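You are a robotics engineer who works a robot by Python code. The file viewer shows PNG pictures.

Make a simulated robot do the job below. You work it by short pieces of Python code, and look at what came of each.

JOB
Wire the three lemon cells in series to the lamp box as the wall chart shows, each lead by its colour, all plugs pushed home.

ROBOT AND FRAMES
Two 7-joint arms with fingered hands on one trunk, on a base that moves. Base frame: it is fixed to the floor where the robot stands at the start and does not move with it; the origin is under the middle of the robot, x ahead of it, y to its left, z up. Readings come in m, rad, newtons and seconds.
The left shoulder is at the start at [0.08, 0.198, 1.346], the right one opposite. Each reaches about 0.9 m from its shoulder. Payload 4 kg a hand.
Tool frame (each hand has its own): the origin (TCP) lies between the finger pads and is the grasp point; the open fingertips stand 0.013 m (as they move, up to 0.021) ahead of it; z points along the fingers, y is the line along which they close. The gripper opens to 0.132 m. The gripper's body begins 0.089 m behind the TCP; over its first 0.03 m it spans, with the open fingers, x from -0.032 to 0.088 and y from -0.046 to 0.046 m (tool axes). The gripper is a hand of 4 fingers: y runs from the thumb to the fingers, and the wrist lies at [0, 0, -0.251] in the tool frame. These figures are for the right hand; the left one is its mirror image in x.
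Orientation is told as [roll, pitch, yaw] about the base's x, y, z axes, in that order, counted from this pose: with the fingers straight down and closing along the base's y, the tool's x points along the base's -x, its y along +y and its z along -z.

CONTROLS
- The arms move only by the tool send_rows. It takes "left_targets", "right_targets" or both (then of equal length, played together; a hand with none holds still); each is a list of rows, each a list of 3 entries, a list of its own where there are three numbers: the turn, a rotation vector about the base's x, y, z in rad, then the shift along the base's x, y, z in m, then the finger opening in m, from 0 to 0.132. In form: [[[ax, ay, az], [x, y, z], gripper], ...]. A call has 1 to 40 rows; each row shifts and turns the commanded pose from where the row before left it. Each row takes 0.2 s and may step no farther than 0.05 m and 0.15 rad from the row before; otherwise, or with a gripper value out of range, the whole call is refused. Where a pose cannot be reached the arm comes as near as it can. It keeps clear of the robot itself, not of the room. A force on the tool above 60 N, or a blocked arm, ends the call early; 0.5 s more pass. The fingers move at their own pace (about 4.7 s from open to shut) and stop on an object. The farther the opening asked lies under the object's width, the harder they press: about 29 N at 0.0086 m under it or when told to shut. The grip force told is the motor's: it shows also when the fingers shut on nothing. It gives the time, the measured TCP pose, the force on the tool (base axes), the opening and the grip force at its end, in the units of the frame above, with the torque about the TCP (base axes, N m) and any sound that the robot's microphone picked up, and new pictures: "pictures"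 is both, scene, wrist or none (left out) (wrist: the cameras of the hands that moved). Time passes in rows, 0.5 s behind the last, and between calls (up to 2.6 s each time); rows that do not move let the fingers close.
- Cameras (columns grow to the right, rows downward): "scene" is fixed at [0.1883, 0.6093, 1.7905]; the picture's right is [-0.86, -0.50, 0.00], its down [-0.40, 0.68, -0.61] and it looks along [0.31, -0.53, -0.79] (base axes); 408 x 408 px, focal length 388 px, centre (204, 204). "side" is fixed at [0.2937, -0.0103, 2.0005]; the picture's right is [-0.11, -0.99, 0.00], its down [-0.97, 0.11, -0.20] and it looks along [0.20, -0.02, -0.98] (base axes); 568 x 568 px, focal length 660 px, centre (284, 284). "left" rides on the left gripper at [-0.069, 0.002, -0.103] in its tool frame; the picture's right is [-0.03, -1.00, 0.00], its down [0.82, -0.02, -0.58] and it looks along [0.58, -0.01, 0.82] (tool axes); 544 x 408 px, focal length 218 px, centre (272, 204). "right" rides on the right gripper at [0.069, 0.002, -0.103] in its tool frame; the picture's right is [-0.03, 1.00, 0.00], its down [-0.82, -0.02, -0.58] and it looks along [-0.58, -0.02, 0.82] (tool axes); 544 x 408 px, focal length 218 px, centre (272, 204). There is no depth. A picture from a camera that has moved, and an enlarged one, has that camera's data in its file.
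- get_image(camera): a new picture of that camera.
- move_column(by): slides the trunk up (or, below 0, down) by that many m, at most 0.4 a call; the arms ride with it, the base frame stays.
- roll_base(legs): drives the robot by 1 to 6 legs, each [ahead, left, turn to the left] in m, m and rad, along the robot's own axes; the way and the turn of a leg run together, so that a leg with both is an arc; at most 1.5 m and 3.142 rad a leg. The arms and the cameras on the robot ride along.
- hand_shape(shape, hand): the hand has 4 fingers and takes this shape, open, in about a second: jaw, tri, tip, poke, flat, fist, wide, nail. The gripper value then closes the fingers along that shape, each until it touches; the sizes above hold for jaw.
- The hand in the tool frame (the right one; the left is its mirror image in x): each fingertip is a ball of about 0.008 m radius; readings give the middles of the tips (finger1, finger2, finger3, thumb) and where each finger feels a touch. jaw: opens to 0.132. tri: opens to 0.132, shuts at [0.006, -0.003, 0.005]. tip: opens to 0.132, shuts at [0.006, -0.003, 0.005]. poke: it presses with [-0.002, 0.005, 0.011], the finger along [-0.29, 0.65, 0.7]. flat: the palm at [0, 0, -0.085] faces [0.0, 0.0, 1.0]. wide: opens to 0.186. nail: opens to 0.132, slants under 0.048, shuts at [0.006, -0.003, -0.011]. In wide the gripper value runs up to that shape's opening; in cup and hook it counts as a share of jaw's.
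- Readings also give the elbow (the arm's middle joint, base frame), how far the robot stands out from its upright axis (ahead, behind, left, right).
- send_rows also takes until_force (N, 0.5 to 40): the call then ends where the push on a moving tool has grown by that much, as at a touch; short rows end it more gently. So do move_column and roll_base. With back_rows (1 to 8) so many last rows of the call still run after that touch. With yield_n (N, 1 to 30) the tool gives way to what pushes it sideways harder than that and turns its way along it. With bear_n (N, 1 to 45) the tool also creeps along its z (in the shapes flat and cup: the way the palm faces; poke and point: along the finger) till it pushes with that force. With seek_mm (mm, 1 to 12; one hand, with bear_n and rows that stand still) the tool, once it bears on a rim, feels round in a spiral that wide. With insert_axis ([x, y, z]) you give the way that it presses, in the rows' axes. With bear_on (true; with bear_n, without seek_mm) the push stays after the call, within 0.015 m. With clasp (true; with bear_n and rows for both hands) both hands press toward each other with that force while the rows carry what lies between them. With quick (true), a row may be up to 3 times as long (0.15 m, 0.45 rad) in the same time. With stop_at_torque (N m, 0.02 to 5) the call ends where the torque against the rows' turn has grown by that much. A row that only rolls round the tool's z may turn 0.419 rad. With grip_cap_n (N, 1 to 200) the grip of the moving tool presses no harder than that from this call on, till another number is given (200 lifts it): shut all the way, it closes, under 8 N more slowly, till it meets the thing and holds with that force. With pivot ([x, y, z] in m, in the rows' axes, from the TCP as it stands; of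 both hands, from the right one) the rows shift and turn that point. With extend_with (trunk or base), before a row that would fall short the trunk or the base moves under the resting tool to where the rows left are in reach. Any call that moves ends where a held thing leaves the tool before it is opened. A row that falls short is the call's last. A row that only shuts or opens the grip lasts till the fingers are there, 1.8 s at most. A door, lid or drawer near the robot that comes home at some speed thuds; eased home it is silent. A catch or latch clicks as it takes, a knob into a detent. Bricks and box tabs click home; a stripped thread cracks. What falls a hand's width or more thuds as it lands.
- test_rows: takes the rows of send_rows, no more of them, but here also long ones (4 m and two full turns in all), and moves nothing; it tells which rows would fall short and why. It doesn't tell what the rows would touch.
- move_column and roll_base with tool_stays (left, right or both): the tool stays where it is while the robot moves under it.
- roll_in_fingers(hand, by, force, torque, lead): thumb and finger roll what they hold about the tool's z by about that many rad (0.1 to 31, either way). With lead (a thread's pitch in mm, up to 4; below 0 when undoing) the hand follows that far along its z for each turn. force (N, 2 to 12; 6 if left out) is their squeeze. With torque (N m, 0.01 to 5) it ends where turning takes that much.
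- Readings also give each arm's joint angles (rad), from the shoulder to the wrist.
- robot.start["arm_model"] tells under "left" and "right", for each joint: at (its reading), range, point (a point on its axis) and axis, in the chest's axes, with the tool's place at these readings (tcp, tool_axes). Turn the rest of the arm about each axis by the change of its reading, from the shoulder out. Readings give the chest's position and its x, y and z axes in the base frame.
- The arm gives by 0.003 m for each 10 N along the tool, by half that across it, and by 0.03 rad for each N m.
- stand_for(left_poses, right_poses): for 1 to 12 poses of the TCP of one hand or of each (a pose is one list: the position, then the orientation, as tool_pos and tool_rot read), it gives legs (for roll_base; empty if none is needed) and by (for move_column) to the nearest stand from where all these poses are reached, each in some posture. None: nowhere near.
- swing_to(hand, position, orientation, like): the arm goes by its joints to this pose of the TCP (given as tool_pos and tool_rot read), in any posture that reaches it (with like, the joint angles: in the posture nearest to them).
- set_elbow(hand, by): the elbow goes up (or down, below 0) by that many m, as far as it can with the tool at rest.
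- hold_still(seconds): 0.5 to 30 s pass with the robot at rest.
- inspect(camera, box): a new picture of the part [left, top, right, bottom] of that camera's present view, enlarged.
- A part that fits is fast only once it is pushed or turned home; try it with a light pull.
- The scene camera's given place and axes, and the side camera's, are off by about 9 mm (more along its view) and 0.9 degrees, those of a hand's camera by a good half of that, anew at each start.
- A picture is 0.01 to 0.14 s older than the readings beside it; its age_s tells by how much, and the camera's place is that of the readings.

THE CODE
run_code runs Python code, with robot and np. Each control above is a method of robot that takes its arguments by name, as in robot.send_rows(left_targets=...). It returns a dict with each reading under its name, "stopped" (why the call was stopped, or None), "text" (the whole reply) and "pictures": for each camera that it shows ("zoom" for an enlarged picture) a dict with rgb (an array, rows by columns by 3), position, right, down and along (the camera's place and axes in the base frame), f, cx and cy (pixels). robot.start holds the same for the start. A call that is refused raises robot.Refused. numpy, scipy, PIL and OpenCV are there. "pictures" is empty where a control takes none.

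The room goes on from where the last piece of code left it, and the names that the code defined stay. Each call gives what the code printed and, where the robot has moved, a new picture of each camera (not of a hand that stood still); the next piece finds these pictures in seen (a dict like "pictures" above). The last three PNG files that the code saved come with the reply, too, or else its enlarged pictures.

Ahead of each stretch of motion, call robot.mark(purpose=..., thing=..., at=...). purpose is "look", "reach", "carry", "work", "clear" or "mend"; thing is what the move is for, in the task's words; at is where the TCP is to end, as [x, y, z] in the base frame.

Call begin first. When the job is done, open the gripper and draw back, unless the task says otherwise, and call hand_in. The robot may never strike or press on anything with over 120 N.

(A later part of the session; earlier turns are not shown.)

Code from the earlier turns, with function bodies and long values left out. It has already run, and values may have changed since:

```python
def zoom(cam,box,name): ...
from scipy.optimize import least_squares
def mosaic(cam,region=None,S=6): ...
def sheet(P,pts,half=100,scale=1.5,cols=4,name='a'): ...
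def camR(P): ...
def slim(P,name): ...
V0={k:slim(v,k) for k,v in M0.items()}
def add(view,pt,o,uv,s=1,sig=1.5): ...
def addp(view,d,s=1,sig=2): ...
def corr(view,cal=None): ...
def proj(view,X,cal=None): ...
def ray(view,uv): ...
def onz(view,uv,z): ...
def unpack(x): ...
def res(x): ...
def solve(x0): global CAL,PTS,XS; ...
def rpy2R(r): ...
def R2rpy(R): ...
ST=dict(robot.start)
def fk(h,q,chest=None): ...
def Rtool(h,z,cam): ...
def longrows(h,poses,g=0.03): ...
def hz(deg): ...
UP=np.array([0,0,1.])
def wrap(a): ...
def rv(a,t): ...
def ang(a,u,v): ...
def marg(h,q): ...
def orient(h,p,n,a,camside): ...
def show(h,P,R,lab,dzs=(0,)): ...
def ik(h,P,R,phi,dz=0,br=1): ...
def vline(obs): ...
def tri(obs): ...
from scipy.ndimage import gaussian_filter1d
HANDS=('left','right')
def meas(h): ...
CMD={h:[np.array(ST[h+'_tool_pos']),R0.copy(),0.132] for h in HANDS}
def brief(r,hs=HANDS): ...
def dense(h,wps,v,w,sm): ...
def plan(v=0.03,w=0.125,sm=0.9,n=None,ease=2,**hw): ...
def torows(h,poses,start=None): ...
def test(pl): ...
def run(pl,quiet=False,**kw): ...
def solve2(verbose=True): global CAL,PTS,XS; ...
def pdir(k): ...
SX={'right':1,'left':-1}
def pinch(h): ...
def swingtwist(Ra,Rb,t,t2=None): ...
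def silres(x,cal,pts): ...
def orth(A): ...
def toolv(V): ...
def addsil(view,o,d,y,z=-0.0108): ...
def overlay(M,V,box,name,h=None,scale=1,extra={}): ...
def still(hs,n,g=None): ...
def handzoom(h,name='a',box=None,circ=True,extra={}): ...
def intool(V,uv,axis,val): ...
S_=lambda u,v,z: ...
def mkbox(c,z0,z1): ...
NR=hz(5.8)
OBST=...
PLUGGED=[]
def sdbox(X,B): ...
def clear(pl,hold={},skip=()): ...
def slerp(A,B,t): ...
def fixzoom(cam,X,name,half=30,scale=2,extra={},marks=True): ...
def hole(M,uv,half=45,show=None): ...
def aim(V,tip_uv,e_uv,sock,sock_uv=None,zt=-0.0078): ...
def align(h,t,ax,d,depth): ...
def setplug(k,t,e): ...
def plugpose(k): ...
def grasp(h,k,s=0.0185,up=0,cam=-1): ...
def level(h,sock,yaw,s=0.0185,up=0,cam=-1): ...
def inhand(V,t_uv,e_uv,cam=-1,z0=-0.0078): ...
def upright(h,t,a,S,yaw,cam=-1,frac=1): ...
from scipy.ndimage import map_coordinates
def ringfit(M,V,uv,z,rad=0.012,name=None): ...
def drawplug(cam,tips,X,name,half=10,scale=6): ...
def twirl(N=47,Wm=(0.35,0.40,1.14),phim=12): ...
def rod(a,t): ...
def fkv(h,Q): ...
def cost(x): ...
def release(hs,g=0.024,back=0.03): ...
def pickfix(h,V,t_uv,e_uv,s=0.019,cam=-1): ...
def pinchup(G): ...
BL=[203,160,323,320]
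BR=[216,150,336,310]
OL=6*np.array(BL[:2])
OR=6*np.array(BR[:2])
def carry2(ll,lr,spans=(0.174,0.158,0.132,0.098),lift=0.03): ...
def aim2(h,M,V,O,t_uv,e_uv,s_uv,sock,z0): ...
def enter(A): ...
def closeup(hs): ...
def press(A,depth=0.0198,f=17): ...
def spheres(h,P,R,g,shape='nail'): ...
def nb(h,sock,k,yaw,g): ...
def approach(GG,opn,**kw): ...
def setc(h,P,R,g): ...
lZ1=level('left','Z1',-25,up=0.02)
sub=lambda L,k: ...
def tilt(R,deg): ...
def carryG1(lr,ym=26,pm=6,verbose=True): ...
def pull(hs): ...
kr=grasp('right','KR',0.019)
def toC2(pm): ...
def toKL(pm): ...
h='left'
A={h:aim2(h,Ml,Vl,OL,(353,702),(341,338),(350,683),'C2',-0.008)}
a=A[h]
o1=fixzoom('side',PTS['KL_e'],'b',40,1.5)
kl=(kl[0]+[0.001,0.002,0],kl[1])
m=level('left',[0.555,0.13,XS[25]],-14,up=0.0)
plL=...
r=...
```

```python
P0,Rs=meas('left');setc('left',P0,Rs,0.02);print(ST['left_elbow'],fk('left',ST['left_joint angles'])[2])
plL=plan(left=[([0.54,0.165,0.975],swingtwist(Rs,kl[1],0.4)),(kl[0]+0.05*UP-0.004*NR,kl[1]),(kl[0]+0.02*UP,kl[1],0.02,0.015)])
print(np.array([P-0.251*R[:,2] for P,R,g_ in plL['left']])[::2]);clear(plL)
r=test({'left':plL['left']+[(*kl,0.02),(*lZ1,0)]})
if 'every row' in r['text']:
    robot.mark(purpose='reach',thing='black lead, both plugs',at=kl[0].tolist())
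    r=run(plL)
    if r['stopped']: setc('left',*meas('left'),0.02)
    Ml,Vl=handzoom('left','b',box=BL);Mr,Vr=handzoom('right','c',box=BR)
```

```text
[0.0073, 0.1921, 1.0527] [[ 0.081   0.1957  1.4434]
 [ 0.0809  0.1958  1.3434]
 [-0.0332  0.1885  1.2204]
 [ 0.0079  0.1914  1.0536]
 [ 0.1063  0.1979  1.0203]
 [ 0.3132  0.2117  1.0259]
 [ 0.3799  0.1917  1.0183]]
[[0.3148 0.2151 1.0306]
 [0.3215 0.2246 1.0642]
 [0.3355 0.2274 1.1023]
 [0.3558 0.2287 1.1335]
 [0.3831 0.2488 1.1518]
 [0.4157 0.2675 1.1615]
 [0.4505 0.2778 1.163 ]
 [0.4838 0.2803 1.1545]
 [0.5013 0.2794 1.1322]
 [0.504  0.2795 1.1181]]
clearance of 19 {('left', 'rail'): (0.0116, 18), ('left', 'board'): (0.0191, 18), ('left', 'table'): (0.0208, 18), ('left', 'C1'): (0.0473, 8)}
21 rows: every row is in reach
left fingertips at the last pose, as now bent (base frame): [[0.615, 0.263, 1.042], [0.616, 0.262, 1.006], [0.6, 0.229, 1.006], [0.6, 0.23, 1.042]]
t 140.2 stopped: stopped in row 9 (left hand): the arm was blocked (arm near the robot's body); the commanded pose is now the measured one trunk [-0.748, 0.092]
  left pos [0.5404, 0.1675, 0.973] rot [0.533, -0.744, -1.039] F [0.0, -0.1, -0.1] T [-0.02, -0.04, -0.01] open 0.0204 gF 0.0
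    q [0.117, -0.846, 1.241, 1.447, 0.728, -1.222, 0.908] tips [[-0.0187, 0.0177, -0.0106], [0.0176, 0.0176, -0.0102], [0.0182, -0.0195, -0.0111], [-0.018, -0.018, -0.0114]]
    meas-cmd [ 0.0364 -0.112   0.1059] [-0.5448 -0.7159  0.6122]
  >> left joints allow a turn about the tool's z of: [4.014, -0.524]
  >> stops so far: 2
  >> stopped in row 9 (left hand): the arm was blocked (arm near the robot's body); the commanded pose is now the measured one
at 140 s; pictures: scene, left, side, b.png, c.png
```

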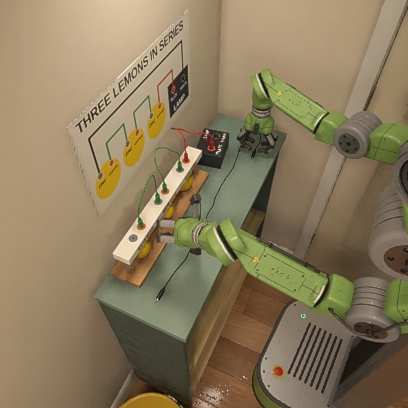

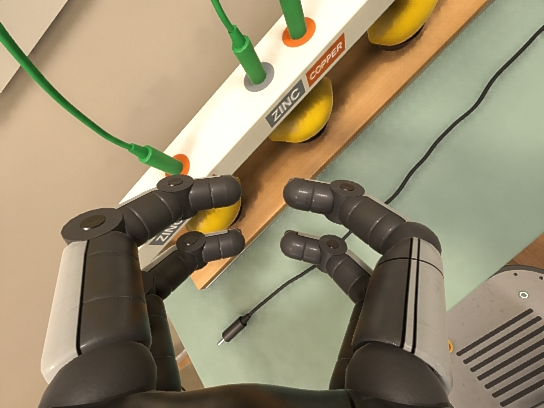

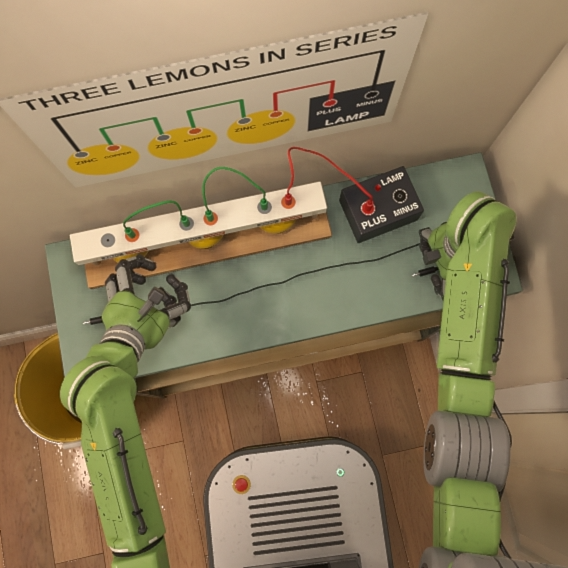

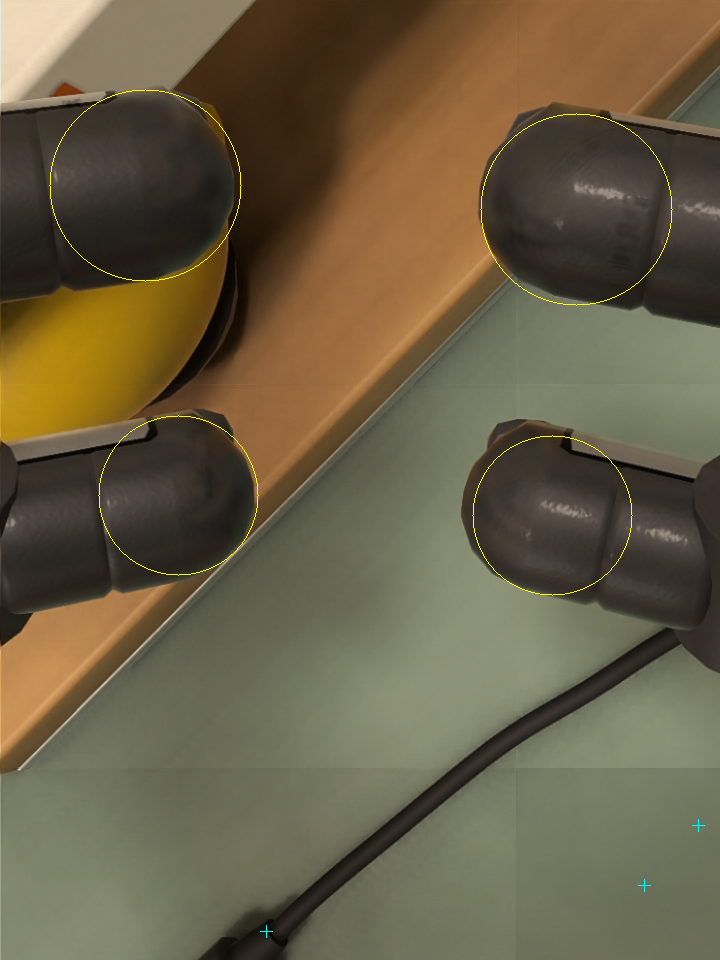

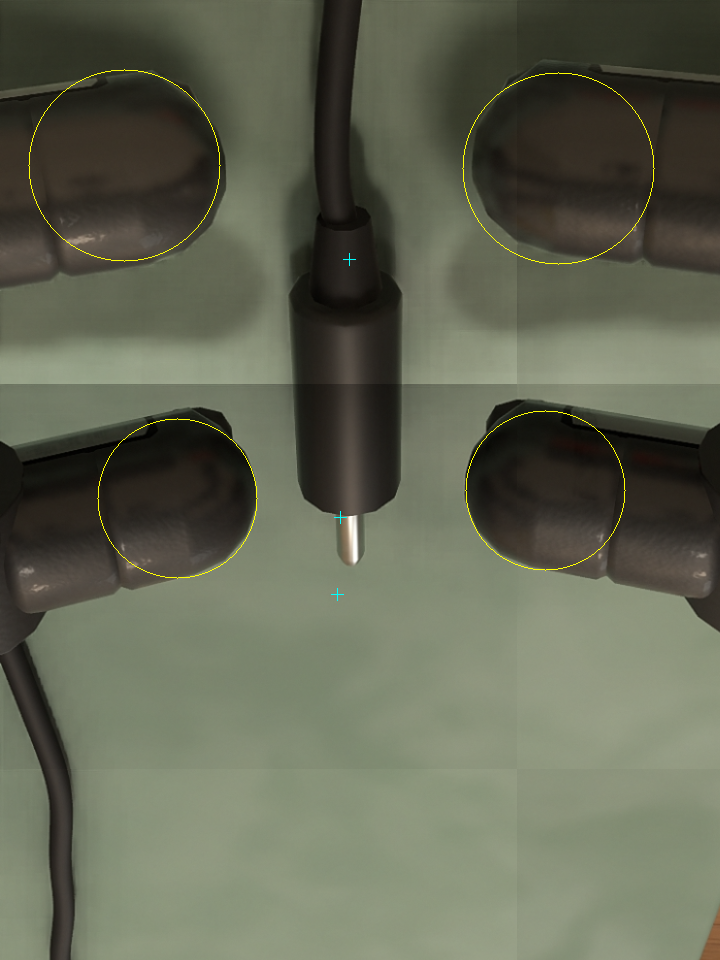

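```python
print(ST['left_elbow'])
for phi in(15,20,25,30,33):
    q=ik('left',*meas('left'),np.radians(phi),0,-1)
    if q is not None: print(phi,q.round(2),fk('left',q)[2][2:4].round(3).tolist())
robot.mark(purpose='mend',thing='left elbow away from the trunk',at=ST['left_tool_pos'])
r=robot.set_elbow(hand='left',by=-0.05);ST.update(r);brief(r);print(r['left_elbow'])
```

```text
[0.0533, 0.1948, 1.0847]
15 [ 0.12 -0.85  1.26  1.42  0.73 -1.21  0.9 ] [[-0.046, 0.181, 1.227], [0.054, 0.193, 1.088]]
20 [ 0.12 -0.7   1.02  1.6   0.75 -1.31  0.97] [[-0.028, 0.183, 1.21], [0.059, 0.194, 1.062]]
25 [ 0.12 -0.52  0.73  1.8   0.77 -1.42  1.04] [[-0.004, 0.186, 1.193], [0.066, 0.195, 1.036]]
30 [ 0.12 -0.28  0.33  2.05  0.8  -1.52  1.11] [[0.033, 0.19, 1.177], [0.075, 0.196, 1.011]]
t 141.1 stopped: None trunk [-0.748, 0.092]
  left pos [0.5409, 0.1674, 0.9728] rot [0.534, -0.743, -1.039] F [-0.5, -0.3, 0.5] T [-0.01, 0.02, -0.03] open 0.0204 gF 0.0
    q [0.117, -0.833, 1.218, 1.47, 0.731, -1.237, 0.92] tips [[-0.0187, 0.0177, -0.0106], [0.0176, 0.0176, -0.0102], [0.0182, -0.0195, -0.0111], [-0.018, -0.018, -0.0114]]
    meas-cmd [ 0.0005 -0.0001 -0.0002] [ 0.0012 -0.0001  0.0007]
  right pos [0.522, -0.3094, 0.8663] rot [0.004, 0.001, 1.743] F [0.1, 0.0, 0.0] T [-0.01, 0.0, 0.0] open 0.0208 gF 0.0
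    q [0.248, -0.108, 1.178, 0.614, 2.436, 2.079, -1.122] tips [[0.0174, 0.0175, -0.011], [-0.0188, 0.0186, -0.0109], [-0.018, -0.0178, -0.0116], [0.0189, -0.0184, -0.011]]
    meas-cmd [-0.0012 -0.0005 -0.0008] [-0.0017  0.0038  0.0079]
  >> stops so far: 2
[0.0512, 0.1941, 1.0816]
at 141 s; pictures: scene, side
```

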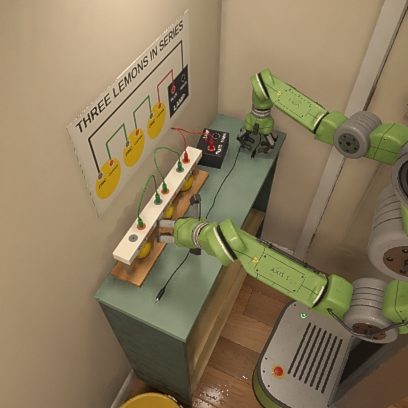

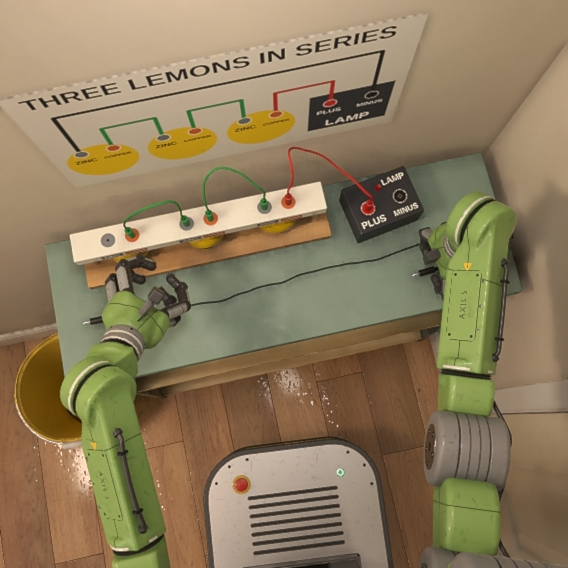

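```python
print(r['text'][-300:])
P0,Rs=CMD['left'][:2];W0=P0-0.251*Rs[:,2]
Ra=swingtwist(Rs,kl[1],0.4);Rb=swingtwist(Rs,kl[1],0.75)
wa=W0+0.052*hz(5)+0.014*UP;wb=W0+0.11*hz(7.5)+0.02*UP
plL=plan(w=0.1,left=[(wa+0.251*Ra[:,2],Ra),(wb+0.251*Rb[:,2],Rb),(kl[0]+0.035*UP-0.003*NR,kl[1]),(kl[0]+0.02*UP,kl[1],0.02,0.015)])
print(np.array([P-0.251*R[:,2] for P,R,g_ in plL['left']])[::2]);clear(plL)
r=test({'left':plL['left']+[(*kl,0.02),(*lZ1,0)]})
if 'every row' in r['text']:
    robot.mark(purpose='reach',thing='black lead, both plugs',at=kl[0].tolist())
    r=run(plL)
    if r['stopped']: setc('left',*meas('left'),0.02)
    Ml,Vl=handzoom('left','b',box=BL);Mr,Vr=handzoom('right','c',box=BR)
```

```text
elbow: [0.2215, -0.237, 1.1198]
trunk travel left (down, up): [-0.748, 0.092]
robot x, y, heading: [0.0011, -0.0011, 0.003]
stands out: [0.594, 0.275, 0.283, 0.404]
chest position: [0.0023, -0.0004, 1.3365]
chest axes: [[1.0, 0.0, -0.0017], [0.0, 1.0, 0.0003], [0.0017, -0.0003, 1.0]]
stops so far: 2
[[0.3594 0.2303 1.1338]
 [0.3765 0.2344 1.1408]
 [0.3993 0.2355 1.146 ]
 [0.4249 0.2389 1.1503]
 [0.4523 0.2441 1.1524]
 [0.4782 0.2582 1.1463]
 [0.4983 0.2757 1.1299]
 [0.504  0.2795 1.1181]]
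clearance of 15 {('left', 'rail'): (0.0116, 14), ('left', 'board'): (0.0191, 14), ('left', 'table'): (0.0208, 14), ('left', 'C1'): (0.0373, 8)}
17 rows: every row is in reach
left fingertips at the last pose, as now bent (base frame): [[0.614, 0.264, 1.041], [0.615, 0.263, 1.005], [0.598, 0.23, 1.005], [0.599, 0.231, 1.041]]
t 145.1 stopped: None trunk [-0.746, 0.094]
  left pos [0.5041, 0.2791, 0.8677] rot [0.002, -0.002, -1.485] F [-0.3, -0.3, -0.3] T [0.01, -0.02, 0.0] open 0.0204 gF 0.1
    q [0.194, -0.227, 1.204, 0.757, 0.749, -2.147, 0.639] tips [[-0.0187, 0.0177, -0.0106], [0.0176, 0.0176, -0.0102], [0.0182, -0.0195, -0.0111], [-0.018, -0.018, -0.0114]]
    meas-cmd [ 0.0001 -0.0004  0.0006] [-0.0018 -0.0022 -0.002 ]
  >> left joints allow a turn about the tool's z of: [3.84, -2.443]
  >> stops so far: 2
at 145 s; pictures: scene, left, side, b.png, c.png
```

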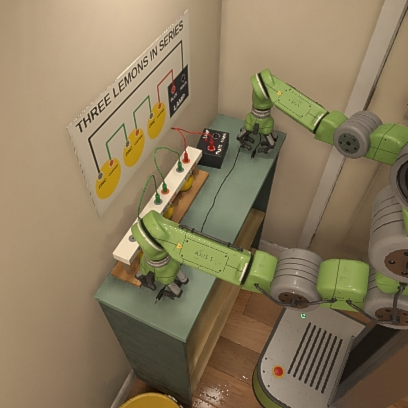

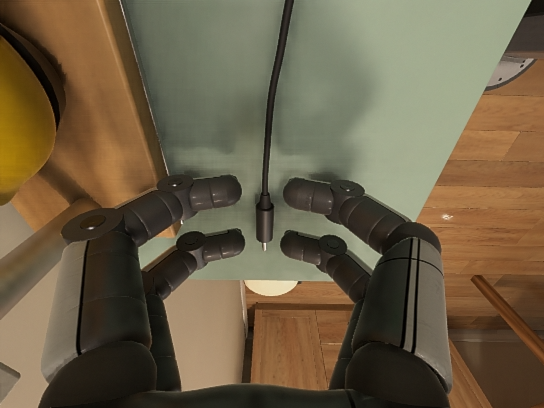

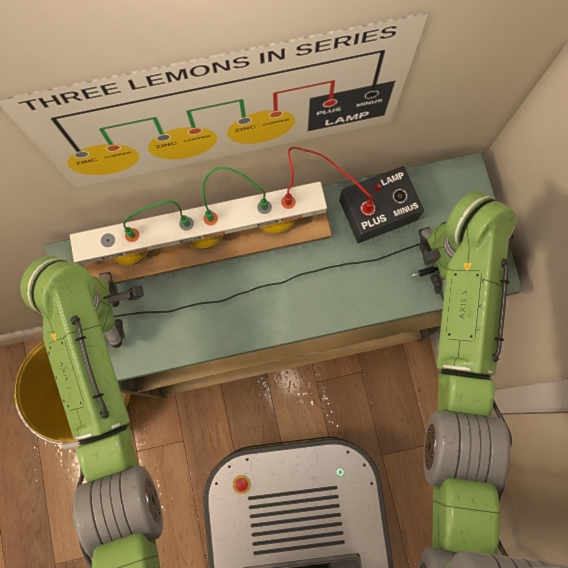

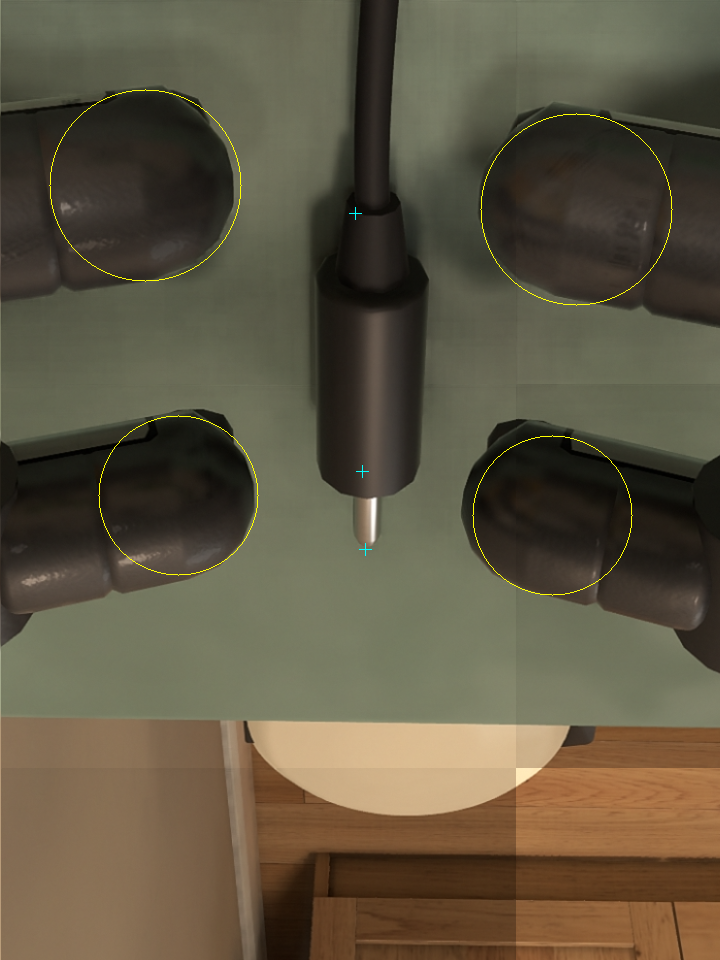

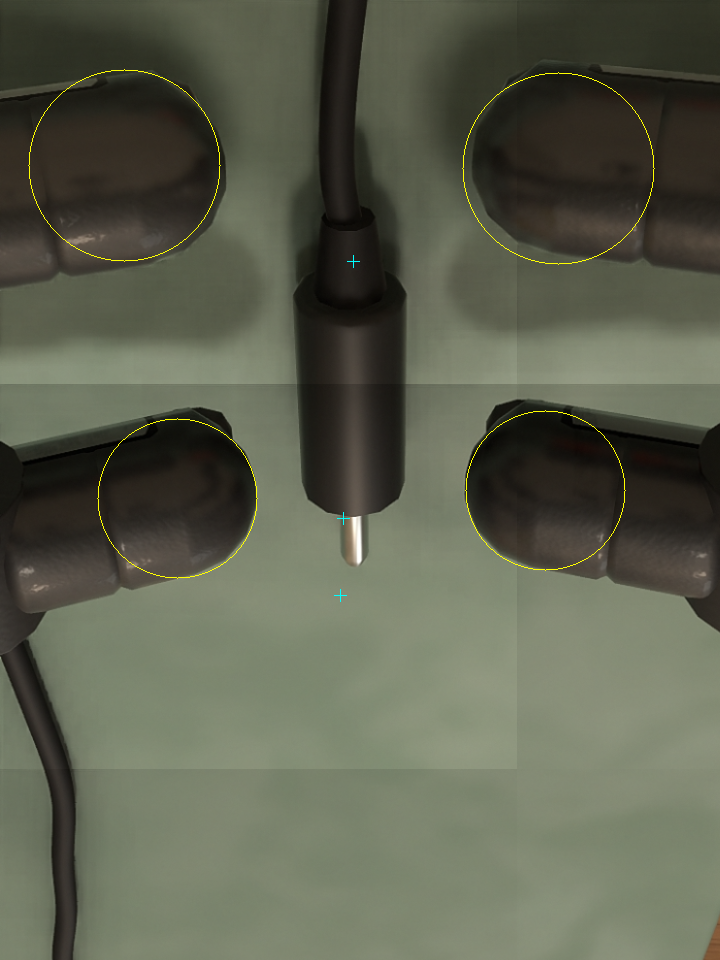

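```python
G={'left':pickfix('left',Vl,OL+(367,546),OL+(374,203),0.0185),'right':pickfix('right',Vr,OR+(355,564),OR+(348,219),0.0195)}
r=pinchup(G)
Ml,Vl=handzoom('left','a',box=BL,circ=False);Mr,Vr=handzoom('right','b',box=BR,circ=False)
for y in(0,5,10,15,20): print(y,nb('right','M','P',y,0),nb('right','M','P',y,0.022))
```

```text
left t [ 0.0486 -0.0008  0.0122] e [-0.003  -0.0009  0.0122] len 0.0516 shift [-0.0007 -0.0018 -0.0209] turn [ 0.      0.     -0.0957]
right t [-0.0518 -0.0008  0.0116] e [-0.0004 -0.0002  0.0116] len 0.0513 shift [ 0.0001  0.0006 -0.0203] turn [ 0.      0.     -0.6176]
t 146.3 stopped: None trunk [-0.746, 0.094]
  left pos [0.5025, 0.2785, 0.8466] rot [0.004, -0.002, -1.485] F [1.1, -1.0, 2.2] T [0.05, 0.01, 0.01] open 0.0204 gF 0.1
    q [0.192, -0.211, 1.145, 0.757, 0.707, -2.077, 0.6] tips [[-0.0187, 0.0177, -0.0106], [0.0176, 0.017, -0.0102], [0.0177, -0.0181, -0.0109], [-0.018, -0.018, -0.0114]]
    meas-cmd [-0.0008  0.0008  0.0004] [-0.0016 -0.0042 -0.0004]
  right pos [0.5199, -0.3095, 0.8478] rot [0.004, -0.001, 1.733] F [1.2, 0.2, 1.6] T [0.0, -0.02, 0.0] open 0.0214 gF 0.1
    q [0.25, -0.108, 1.148, 0.6, 2.47, 2.018, -1.082] tips [[0.0174, 0.0175, -0.011], [-0.0188, 0.0186, -0.0109], [-0.018, -0.0178, -0.0116], [0.0189, -0.0184, -0.011]]
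    meas-cmd [-0.0034 -0.0013  0.001 ] [0.0004 0.0041 0.0086]
  >> left_touch: [-, [0.0186, 0.0154, -0.003], [0.0183, -0.0187, -0.0031], -]
  >> right_touch: [[0.0191, 0.0172, -0.0034], -, [-0.0183, -0.017, -0.003], -]
  >> left joints allow a turn about the tool's z of: [3.84, -2.443]
  >> right joints allow a turn about the tool's z of: [4.189, -1.92]
  >> stops so far: 2
t 148.9 stopped: None trunk [-0.746, 0.094]
  left pos [0.5042, 0.2792, 0.8462] rot [0.004, -0.002, -1.485] F [-0.3, -0.1, 2.1] T [0.01, 0.01, -0.04] open 0.0027 gF 13.8
    q [0.192, -0.211, 1.145, 0.756, 0.707, -2.077, 0.599] tips [[-0.0178, 0.0052, -0.0107], [0.0177, 0.0115, -0.0123], [0.0182, -0.0107, -0.0116], [-0.0179, -0.008, -0.0108]]
    meas-cmd [ 0.0009  0.0015 -0.    ] [-0.0016 -0.0042 -0.0004]
  right pos [0.52, -0.3091, 0.8478] rot [0.004, -0.001, 1.733] F [-0.5, 0.4, 2.2] T [-0.04, -0.03, 0.04] open 0.0022 gF 13.6
    q [0.248, -0.108, 1.15, 0.602, 2.468, 2.018, -1.08] tips [[0.018, 0.0061, -0.0107], [-0.0184, 0.0108, -0.012], [-0.0173, -0.0108, -0.0119], [0.0184, -0.0086, -0.0109]]
    meas-cmd [-0.0033 -0.0009  0.001 ] [0.0004 0.0041 0.0086]
  >> left_mean force: [-0.14, 0.1, 2.48]
  >> left_touch: [[-0.018, 0.005, -0.0038], [0.0184, 0.0067, -0.0117], [0.0179, -0.0056, -0.011], [-0.0176, -0.0068, -0.0043]]
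  >> right_mean force: [-0.26, 0.13, 2.77]
  >> right_touch: [[0.0183, 0.0046, -0.0027], [-0.0185, 0.0056, -0.0108], [-0.0175, -0.0063, -0.0106], [0.0172, -0.0063, -0.0032]]
  >> left joints allow a turn about the tool's z of: [3.84, -2.443]
  >> right joints allow a turn about the tool's z of: [4.189, -1.92]
  >> stops so far: 2
0 0.0056 -0.0002
5 0.0095 0.0041
10 0.0135 0.0076
15 0.017 0.0112
20 0.0202 0.0141
at 152 s; pictures: scene, right, left, side, a.png, b.png
```

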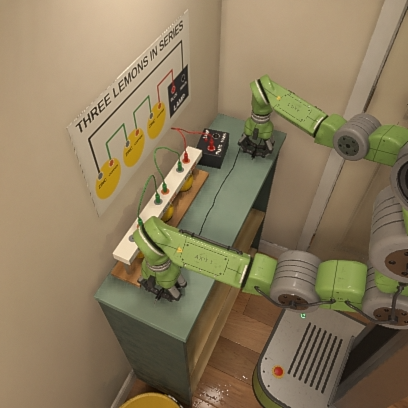

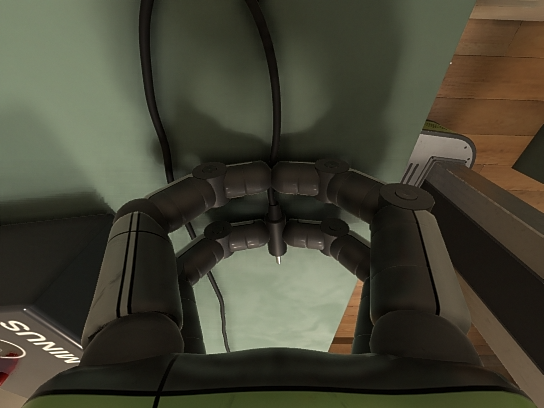

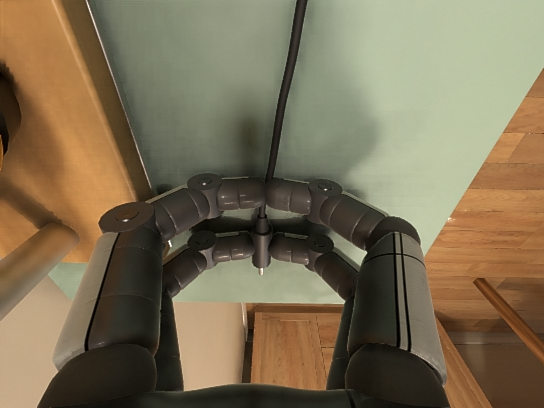

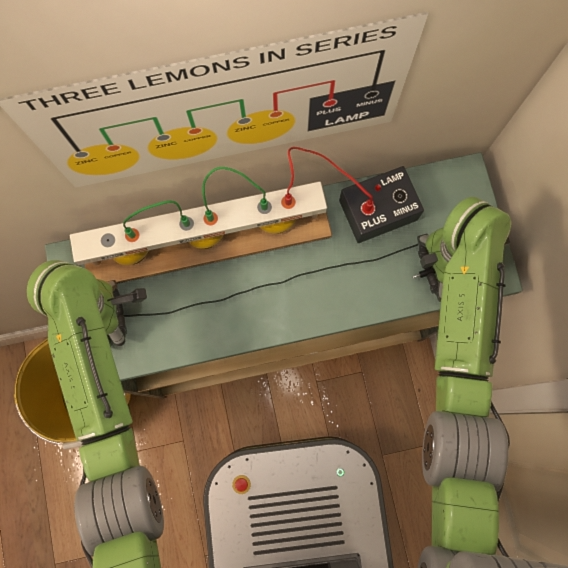

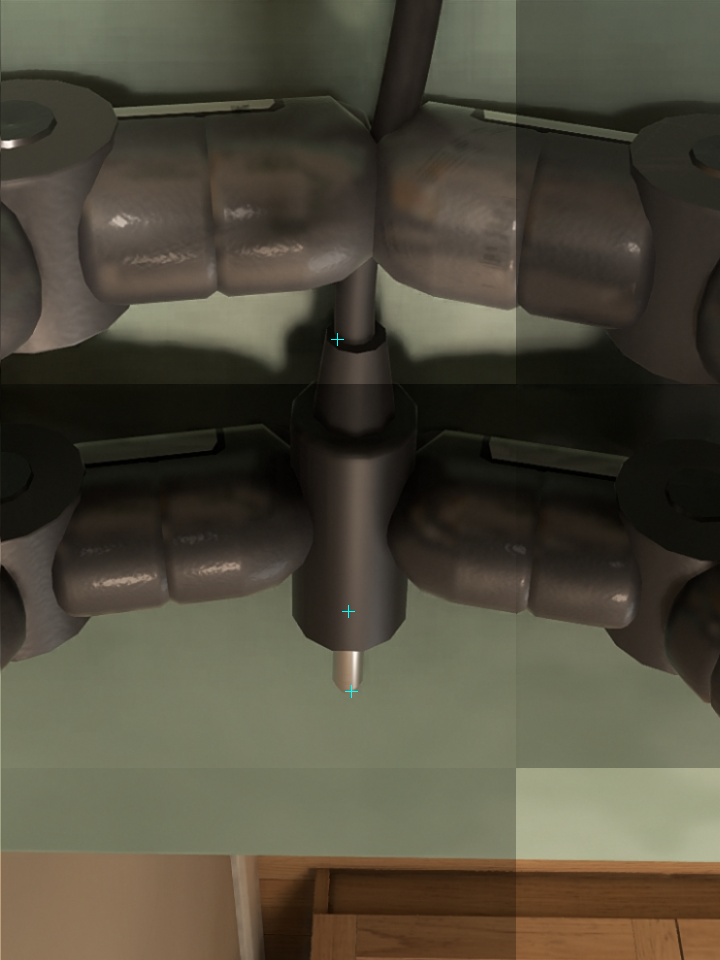

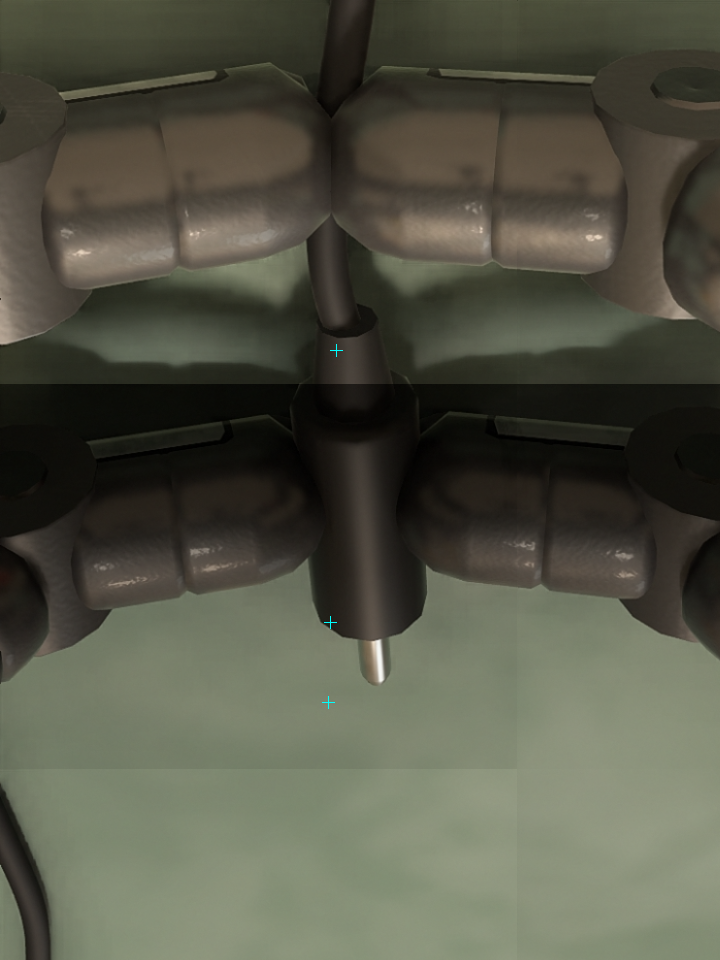

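```python
IH={'left':inhand(Vl,OL+(348,690),OL+(356,335)),'right':inhand(Vr,OR+(376,682),OR+(348,321))}
ll=upright('left',*IH['left'],PTS['Z1']+0.007*UP,-38);lr=upright('right',*IH['right'],PTS['M']+0.0075*UP+[0.002,0,0],12)
Pl,Rl=CMD['left'][:2];Pr,Rr=CMD['right'][:2]
Rm=tilt(level('right','M',-12)[1],-2)
wl=[(Pl+0.03*UP,Rl,None,0.009),([0.525,0.305,0.945],swingtwist(Rl,ll[1],0.25)),([0.56,0.30,1.01],swingtwist(Rl,ll[1],0.5)),([0.59,0.275,1.04],swingtwist(Rl,ll[1],0.75)),(ll[0]+0.018*UP-0.012*ll[1][:,2],ll[1]),(*ll,None,0.01)]
wr=[(Pr+0.03*UP,Rr,None,0.009),([0.585,-0.305,0.975],slerp(Rr,Rm,0.5)),([0.635,-0.29,0.995],Rm),(lr[0]+0.016*UP-0.008*lr[1][:,2]+[0,-0.004,0],lr[1]),(*lr,None,0.01)]
plC=plan(left=wl,right=wr);clear(plC,{'left':1,'right':1})
for h in HANDS:
    Wc=np.array([P-0.251*R[:,2] for P,R,g_ in plC[h]]);print(h,'r',np.linalg.norm(Wc[:,:2]-[0.08,-0.198*SX[h]],axis=1).round(2)[::2],'z',Wc[::2,2].round(2),'y',Wc[::2,1].round(2))
r=test({h:plC[h]+[(L[0]-0.027*UP,L[1],0),(L[0]-0.02*UP-0.03*L[1][:,2],L[1],0.02)] for h,L in(('left',ll),('right',lr))})
```

```text
left tip [ 0.0505  0.0008 -0.0081] end [-0.0011  0.0002 -0.0076] axis [ 0.9999  0.0098 -0.0092]
right tip [-0.0513  0.0014 -0.0076] end [ 0.0003 -0.0004 -0.0079] axis [-0.9994  0.0347  0.0053]
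clearance of 26 {('left', 'rail'): (0.007, 25), ('left', 'board'): (0.0134, 0), ('left', 'table'): (0.0029, 0), ('left', 'wall'): (0.0492, 25), ('left', 'C1'): (0.0218, 25), ('right', 'box'): (0.0086, 25), ('right', 'table'): (0.004, 0), ('right', 'P'): (0.0155, 25)}
left r [0.43 0.43 0.43 0.42 0.41 0.4  0.4  0.4  0.4  0.39 0.39 0.39 0.39] z [1.1  1.11 1.13 1.15 1.17 1.18 1.19 1.17 1.15 1.11 1.07 1.04 1.02] y [0.28 0.28 0.29 0.32 0.36 0.38 0.4  0.42 0.42 0.42 0.41 0.4  0.4 ]
right r [0.46 0.46 0.45 0.42 0.39 0.36 0.34 0.32 0.31 0.31 0.32 0.34 0.34] z [1.1  1.12 1.14 1.15 1.16 1.15 1.13 1.1  1.06 1.02 1.   0.98 0.97] y [-0.31 -0.31 -0.29 -0.26 -0.23 -0.21 -0.2  -0.2  -0.21 -0.23 -0.26 -0.3  -0.3 ]
28 rows: every row is in reach
left fingertips at the last pose, as now bent (base frame): [[0.587, 0.271, 1.021], [0.59, 0.275, 0.985], [0.576, 0.258, 0.985], [0.579, 0.26, 1.021]]
right fingertips at the last pose, as now bent (base frame): [[0.613, -0.263, 0.964], [0.613, -0.267, 0.928], [0.609, -0.245, 0.929], [0.611, -0.249, 0.966]]
at 152 s; pictures: scene, side
```

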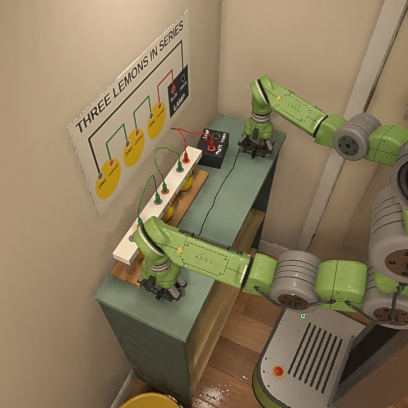

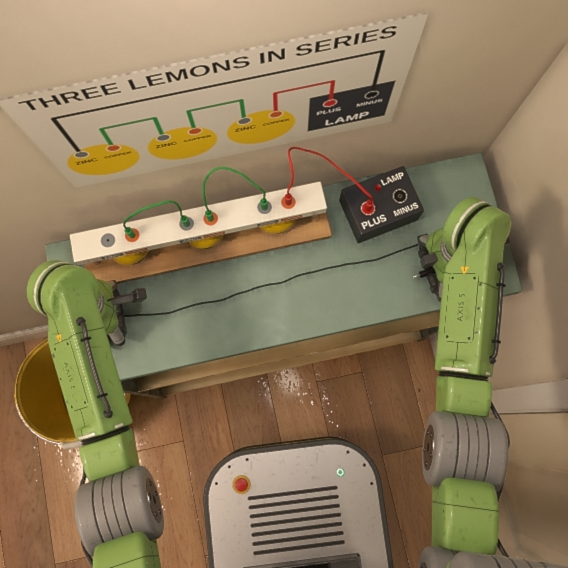

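```python
wl=[(Pl+0.03*UP,Rl,None,0.009),([0.53,0.322,0.925],swingtwist(Rl,ll[1],0.25)),([0.572,0.335,0.985],swingtwist(Rl,ll[1],0.5)),([0.603,0.295,1.035],swingtwist(Rl,ll[1],0.78)),(ll[0]+0.018*UP-0.006*ll[1][:,2],ll[1]),(*ll,None,0.01)]
plC=plan(left=wl,right=wr);clear(plC,{'left':1,'right':1})
Wc=np.array([P-0.251*R[:,2] for P,R,g_ in plC['left']]);print(np.linalg.norm(Wc[:,:2]-[0.08,0.198],axis=1).round(2)[::2],Wc[::2,2].round(2))
dmin=min((sdbox(spheres('left',*p_)[0],OBST['rail'])-spheres('left',*p_)[1]).min() for p_ in plC['left']);print(dmin)
r=test(plC)
if 'every row' in r['text'] and dmin>0.012:
    robot.mark(purpose='carry',thing='black lead to the first zinc socket and MINUS',at=ll[0].tolist())
    r=run(plC)
    if r['stopped']:
        for h in HANDS: setc(h,*meas(h),0.0)
    Ml,Vl=handzoom('left','a',box=BL,circ=False);Mr,Vr=handzoom('right','b',box=BR,circ=False)
    p=zoom('side',[40,100,520,400],'c')
```

```text
clearance of 26 {('left', 'rail'): (0.0069, 7), ('left', 'board'): (0.0134, 0), ('left', 'table'): (0.0028, 0), ('left', 'wall'): (0.0492, 25), ('left', 'C1'): (0.0218, 25), ('right', 'box'): (0.0086, 25), ('right', 'table'): (0.004, 0), ('right', 'P'): (0.0155, 25)}
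[0.43 0.43 0.43 0.42 0.42 0.42 0.43 0.43 0.42 0.41 0.4  0.39 0.39] [1.1  1.11 1.13 1.14 1.16 1.16 1.16 1.15 1.14 1.11 1.07 1.04 1.02]
0.0068866402455320976
26 rows: every row is in reach
left fingertips at the last pose, as now bent (base frame): [[0.61, 0.252, 1.041], [0.613, 0.257, 1.005], [0.6, 0.239, 1.005], [0.602, 0.242, 1.041]]
right fingertips at the last pose, as now bent (base frame): [[0.643, -0.257, 0.984], [0.642, -0.261, 0.948], [0.638, -0.239, 0.948], [0.64, -0.243, 0.985]]
at 152 s; pictures: scene, side
```

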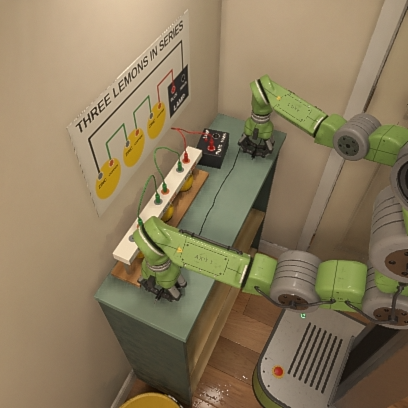

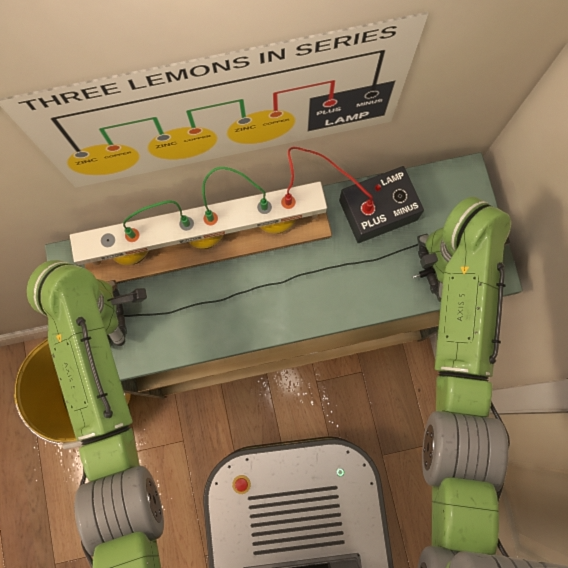

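```python
wl=[(Pl+0.03*UP,Rl,None,0.009),([0.516,0.33,0.93],swingtwist(Rl,ll[1],0.22)),([0.565,0.338,0.99],swingtwist(Rl,ll[1],0.5)),([0.603,0.295,1.037],swingtwist(Rl,ll[1],0.78)),(ll[0]+0.018*UP-0.006*ll[1][:,2],ll[1]),(*ll,None,0.01)]
plC=plan(left=wl,right=wr);clear(plC,{'left':1,'right':1})
dd=np.array([(sdbox(spheres('left',*p_)[0],OBST['rail'])-spheres('left',*p_)[1]).min() for p_ in plC['left']]);print(dd.round(3))
r=test(plC)
if 'every row' in r['text'] and dd.min()>0.012:
    robot.mark(purpose='carry',thing='black lead to the first zinc socket and MINUS',at=ll[0].tolist())
    r=run(plC)
    if r['stopped']:
        for h in HANDS: setc(h,*meas(h),0.0)
    Ml,Vl=handzoom('left','a',box=BL,circ=False);Mr,Vr=handzoom('right','b',box=BR,circ=False)
    p=zoom('side',[40,100,520,400],'c')
```

```text
clearance of 26 {('left', 'rail'): (0.007, 25), ('left', 'board'): (0.0134, 0), ('left', 'table'): (0.0028, 0), ('left', 'wall'): (0.0492, 25), ('left', 'C1'): (0.0218, 25), ('right', 'box'): (0.0086, 25), ('right', 'table'): (0.004, 0), ('right', 'P'): (0.0155, 25)}
[0.018 0.018 0.018 0.018 0.017 0.016 0.014 0.018 0.028 0.031 0.032 0.033 0.039 0.041 0.041 0.037 0.036 0.04  0.044 0.047 0.048 0.047 0.043 0.035 0.03  0.028]
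26 rows: every row is in reach
left fingertips at the last pose, as now bent (base frame): [[0.61, 0.252, 1.041], [0.613, 0.257, 1.005], [0.6, 0.24, 1.005], [0.602, 0.242, 1.041]]
right fingertips at the last pose, as now bent (base frame): [[0.643, -0.257, 0.984], [0.642, -0.261, 0.948], [0.638, -0.239, 0.948], [0.64, -0.243, 0.985]]
t 157.6 stopped: None trunk [-0.746, 0.094]
  left pos [0.6165, 0.2409, 1.0245] rot [-2.519, -1.557, 1.858] F [1.2, -0.1, -0.6] T [0.02, 0.01, -0.01] open 0.0025 gF 13.7
    q [0.531, -0.309, 1.047, 0.771, 2.012, -1.412, 0.339] tips [[-0.0178, 0.0052, -0.0107], [0.0177, 0.0115, -0.0123], [0.0182, -0.0107, -0.0116], [-0.0179, -0.008, -0.0108]]
    meas-cmd [ 0.0009 -0.0002  0.0001] [ 0.0002 -0.0027  0.0022]
  right pos [0.6525, -0.2475, 0.967] rot [-1.286, 1.54, 2.063] F [0.5, -1.1, 0.0] T [0.02, -0.03, 0.01] open 0.001 gF 13.8
    q [0.304, -0.492, 1.159, 0.658, 2.135, -0.649, -0.269] tips [[0.017, 0.0048, -0.0112], [-0.0184, 0.0108, -0.012], [-0.0173, -0.0108, -0.0119], [0.0187, -0.008, -0.011]]
    meas-cmd [-0.0038 -0.0001 -0.0008] [-0.0057  0.0022 -0.002 ]
  >> left_touch: [-, [0.0188, 0.0054, -0.0104], [0.0183, -0.0058, -0.0115], -]
  >> right_touch: [-, [-0.0186, 0.0063, -0.0095], [-0.0185, -0.0062, -0.0111], -]
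  >> left joints allow a turn about the tool's z of: [3.491, -2.793]
  >> right joints allow a turn about the tool's z of: [3.491, -3.142]
  >> stops so far: 2
at 162 s; pictures: scene, right, left, side, a.png, b.png, c.png
```

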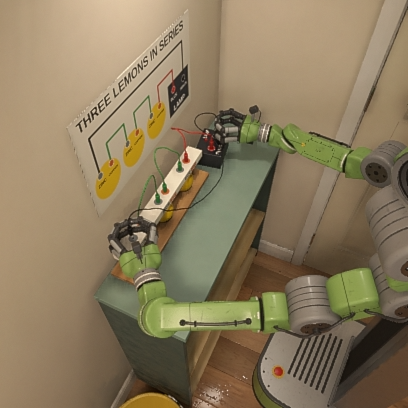

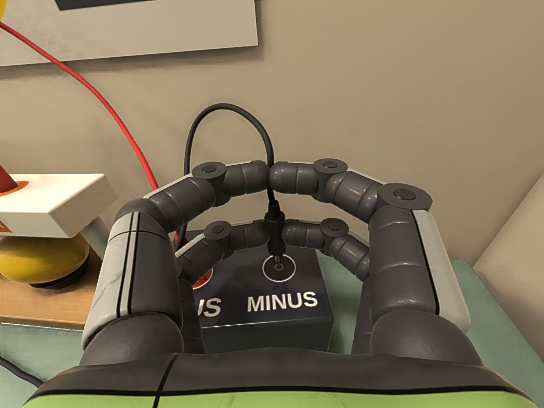

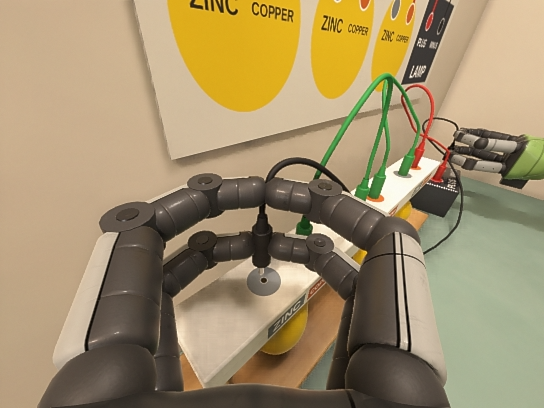

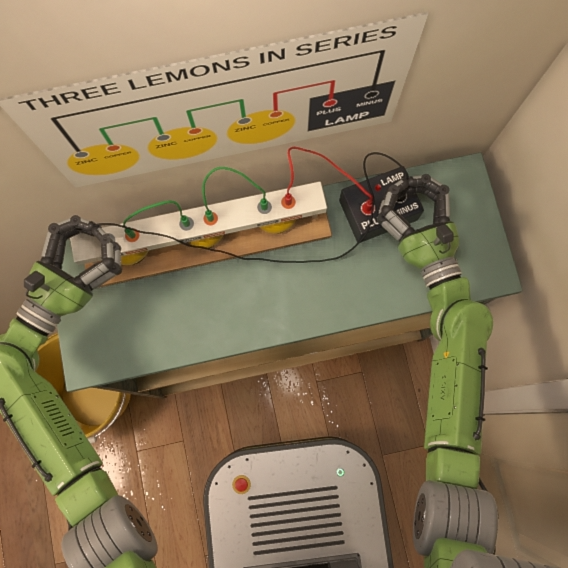

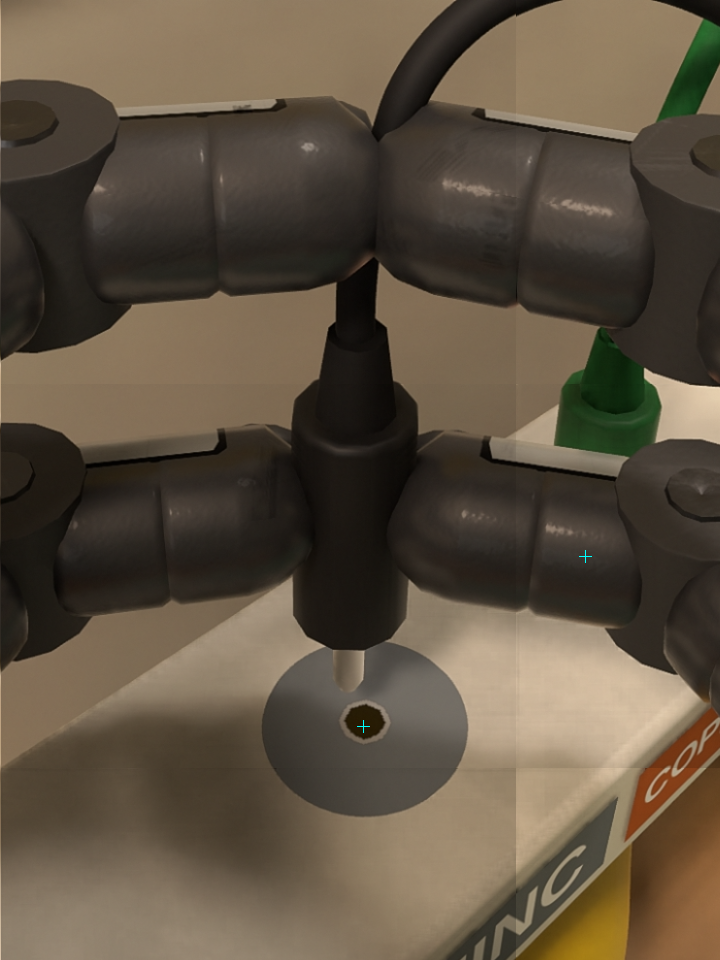

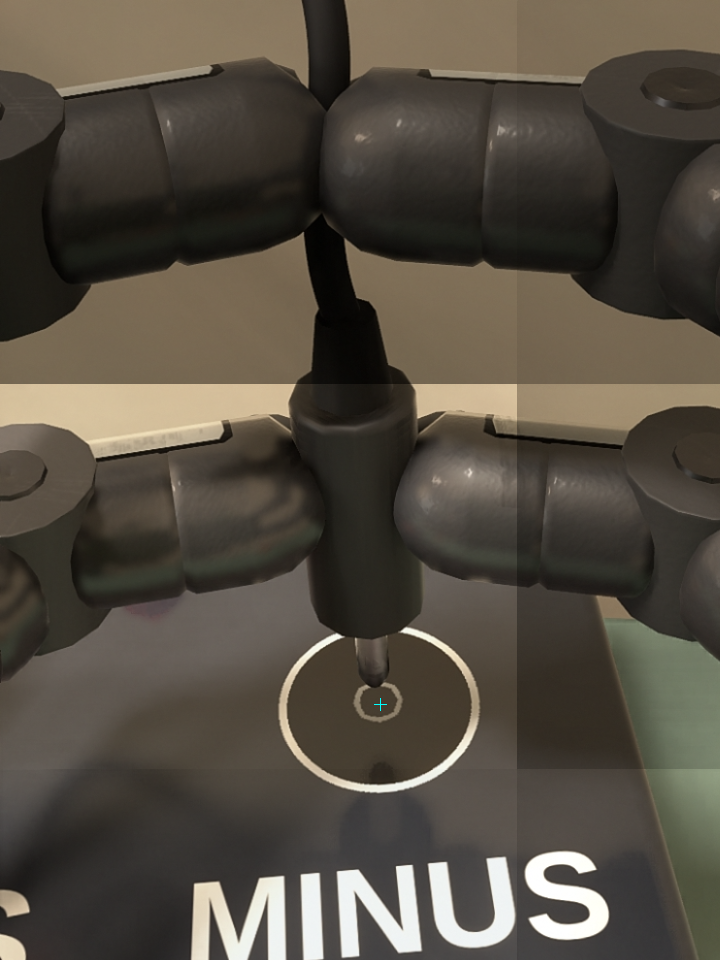

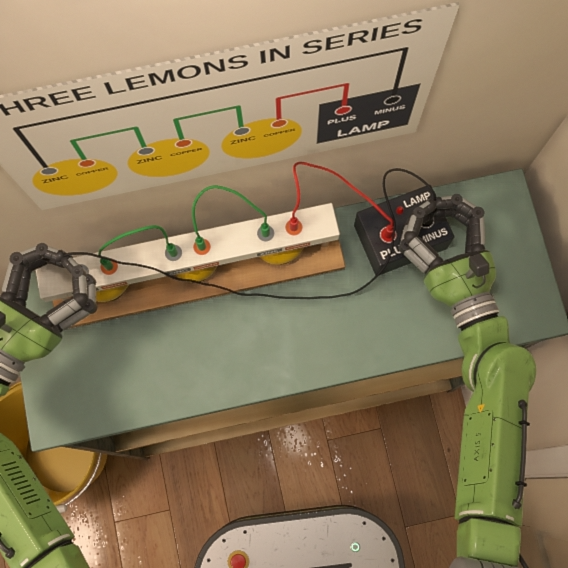

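```python
_ringfit=ringfit
def ringfit(M,V,uv,z,rad=0.012):
    if z>0.95: return _ringfit(M,V,uv,z)
    C=onz(V,np.array(uv)+0.5,z);im=M['rgb'].astype(float).mean(2);p0=corr(V)[0];rr=np.linspace(0.88,1.12,61)*rad;E=[]
    for a in np.linspace(0,2*np.pi,120,endpoint=False):
        q=proj(V,C+rr[:,None]*np.array([np.cos(a),np.sin(a),0]))-0.5
        gr=np.maximum(1e-6,-gaussian_filter1d(map_coordinates(im,[q[:,1],q[:,0]],order=1),1.2,order=1));i=np.argmax(gr[3:-3])+3;w=gr[i-2:i+3];E.append((q[i-2:i+3]*w[:,None]).sum(0)/w.sum()+0.5)
    X=np.array([onz(V,e,z) for e in E])
    s=least_squares(lambda x:(np.linalg.norm(X[:,:2]-x[:2],axis=1)-x[2])/0.00006,[C[0],C[1],np.median(np.linalg.norm(X-C,axis=1))],loss='cauchy',x_scale=0.001)
    Cc=np.array([s.x[0],s.x[1],z]);S=p0+(Cc-p0)*rad/s.x[2];print('ring r',s.x[2].round(5),'inliers',(np.abs(s.fun)<2).sum(),Cc,S,C);return Cc,S
A={'left':aim2('left',Ml,Vl,OL,(348,689),(357,334),(365,722),'Z1',-0.008),'right':aim2('right',Mr,Vr,OR,(374,684),(345,314),(378,702),'M',-0.008)}
drawplug('side',[(A['right']['T'],A['right']['A'])],PTS['M']+0.025*UP,'a')
drawplug('scene',[(A['left']['T'],A['left']['A'])],PTS['Z1']+0.025*UP,'b')
```

```text
left tip [ 0.0502  0.0007 -0.0082] end [-0.0014  0.0001 -0.0079] axis [ 0.9999  0.0117 -0.0064]
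ring r 0.01207 inliers 106 plane [0.6101 0.2456 0.9669] by size [0.6096 0.2459 0.9676] hole [0.6101 0.2455 0.9669]
left tip->socket [-0.0017 -0.0013 -0.0052] in tool [ 0.0052 -0.002  -0.0006] axis [ 0.008   0.0014 -1.    ]
right tip [-0.0506  0.0012 -0.0085] end [ 0.001  -0.0006 -0.0077] axis [-0.9993  0.035  -0.0139]
ring r 0.01203 inliers 103 [ 0.6466 -0.2484  0.909 ] [ 0.6464 -0.2484  0.9093] [ 0.6467 -0.2483  0.909 ]
right tip->socket [ 0.0022  0.0002 -0.0063] in tool [-0.0063  0.0005  0.0023] axis [-0.0202 -0.009  -0.9998]
at 165 s; pictures: a.png, b.png
```

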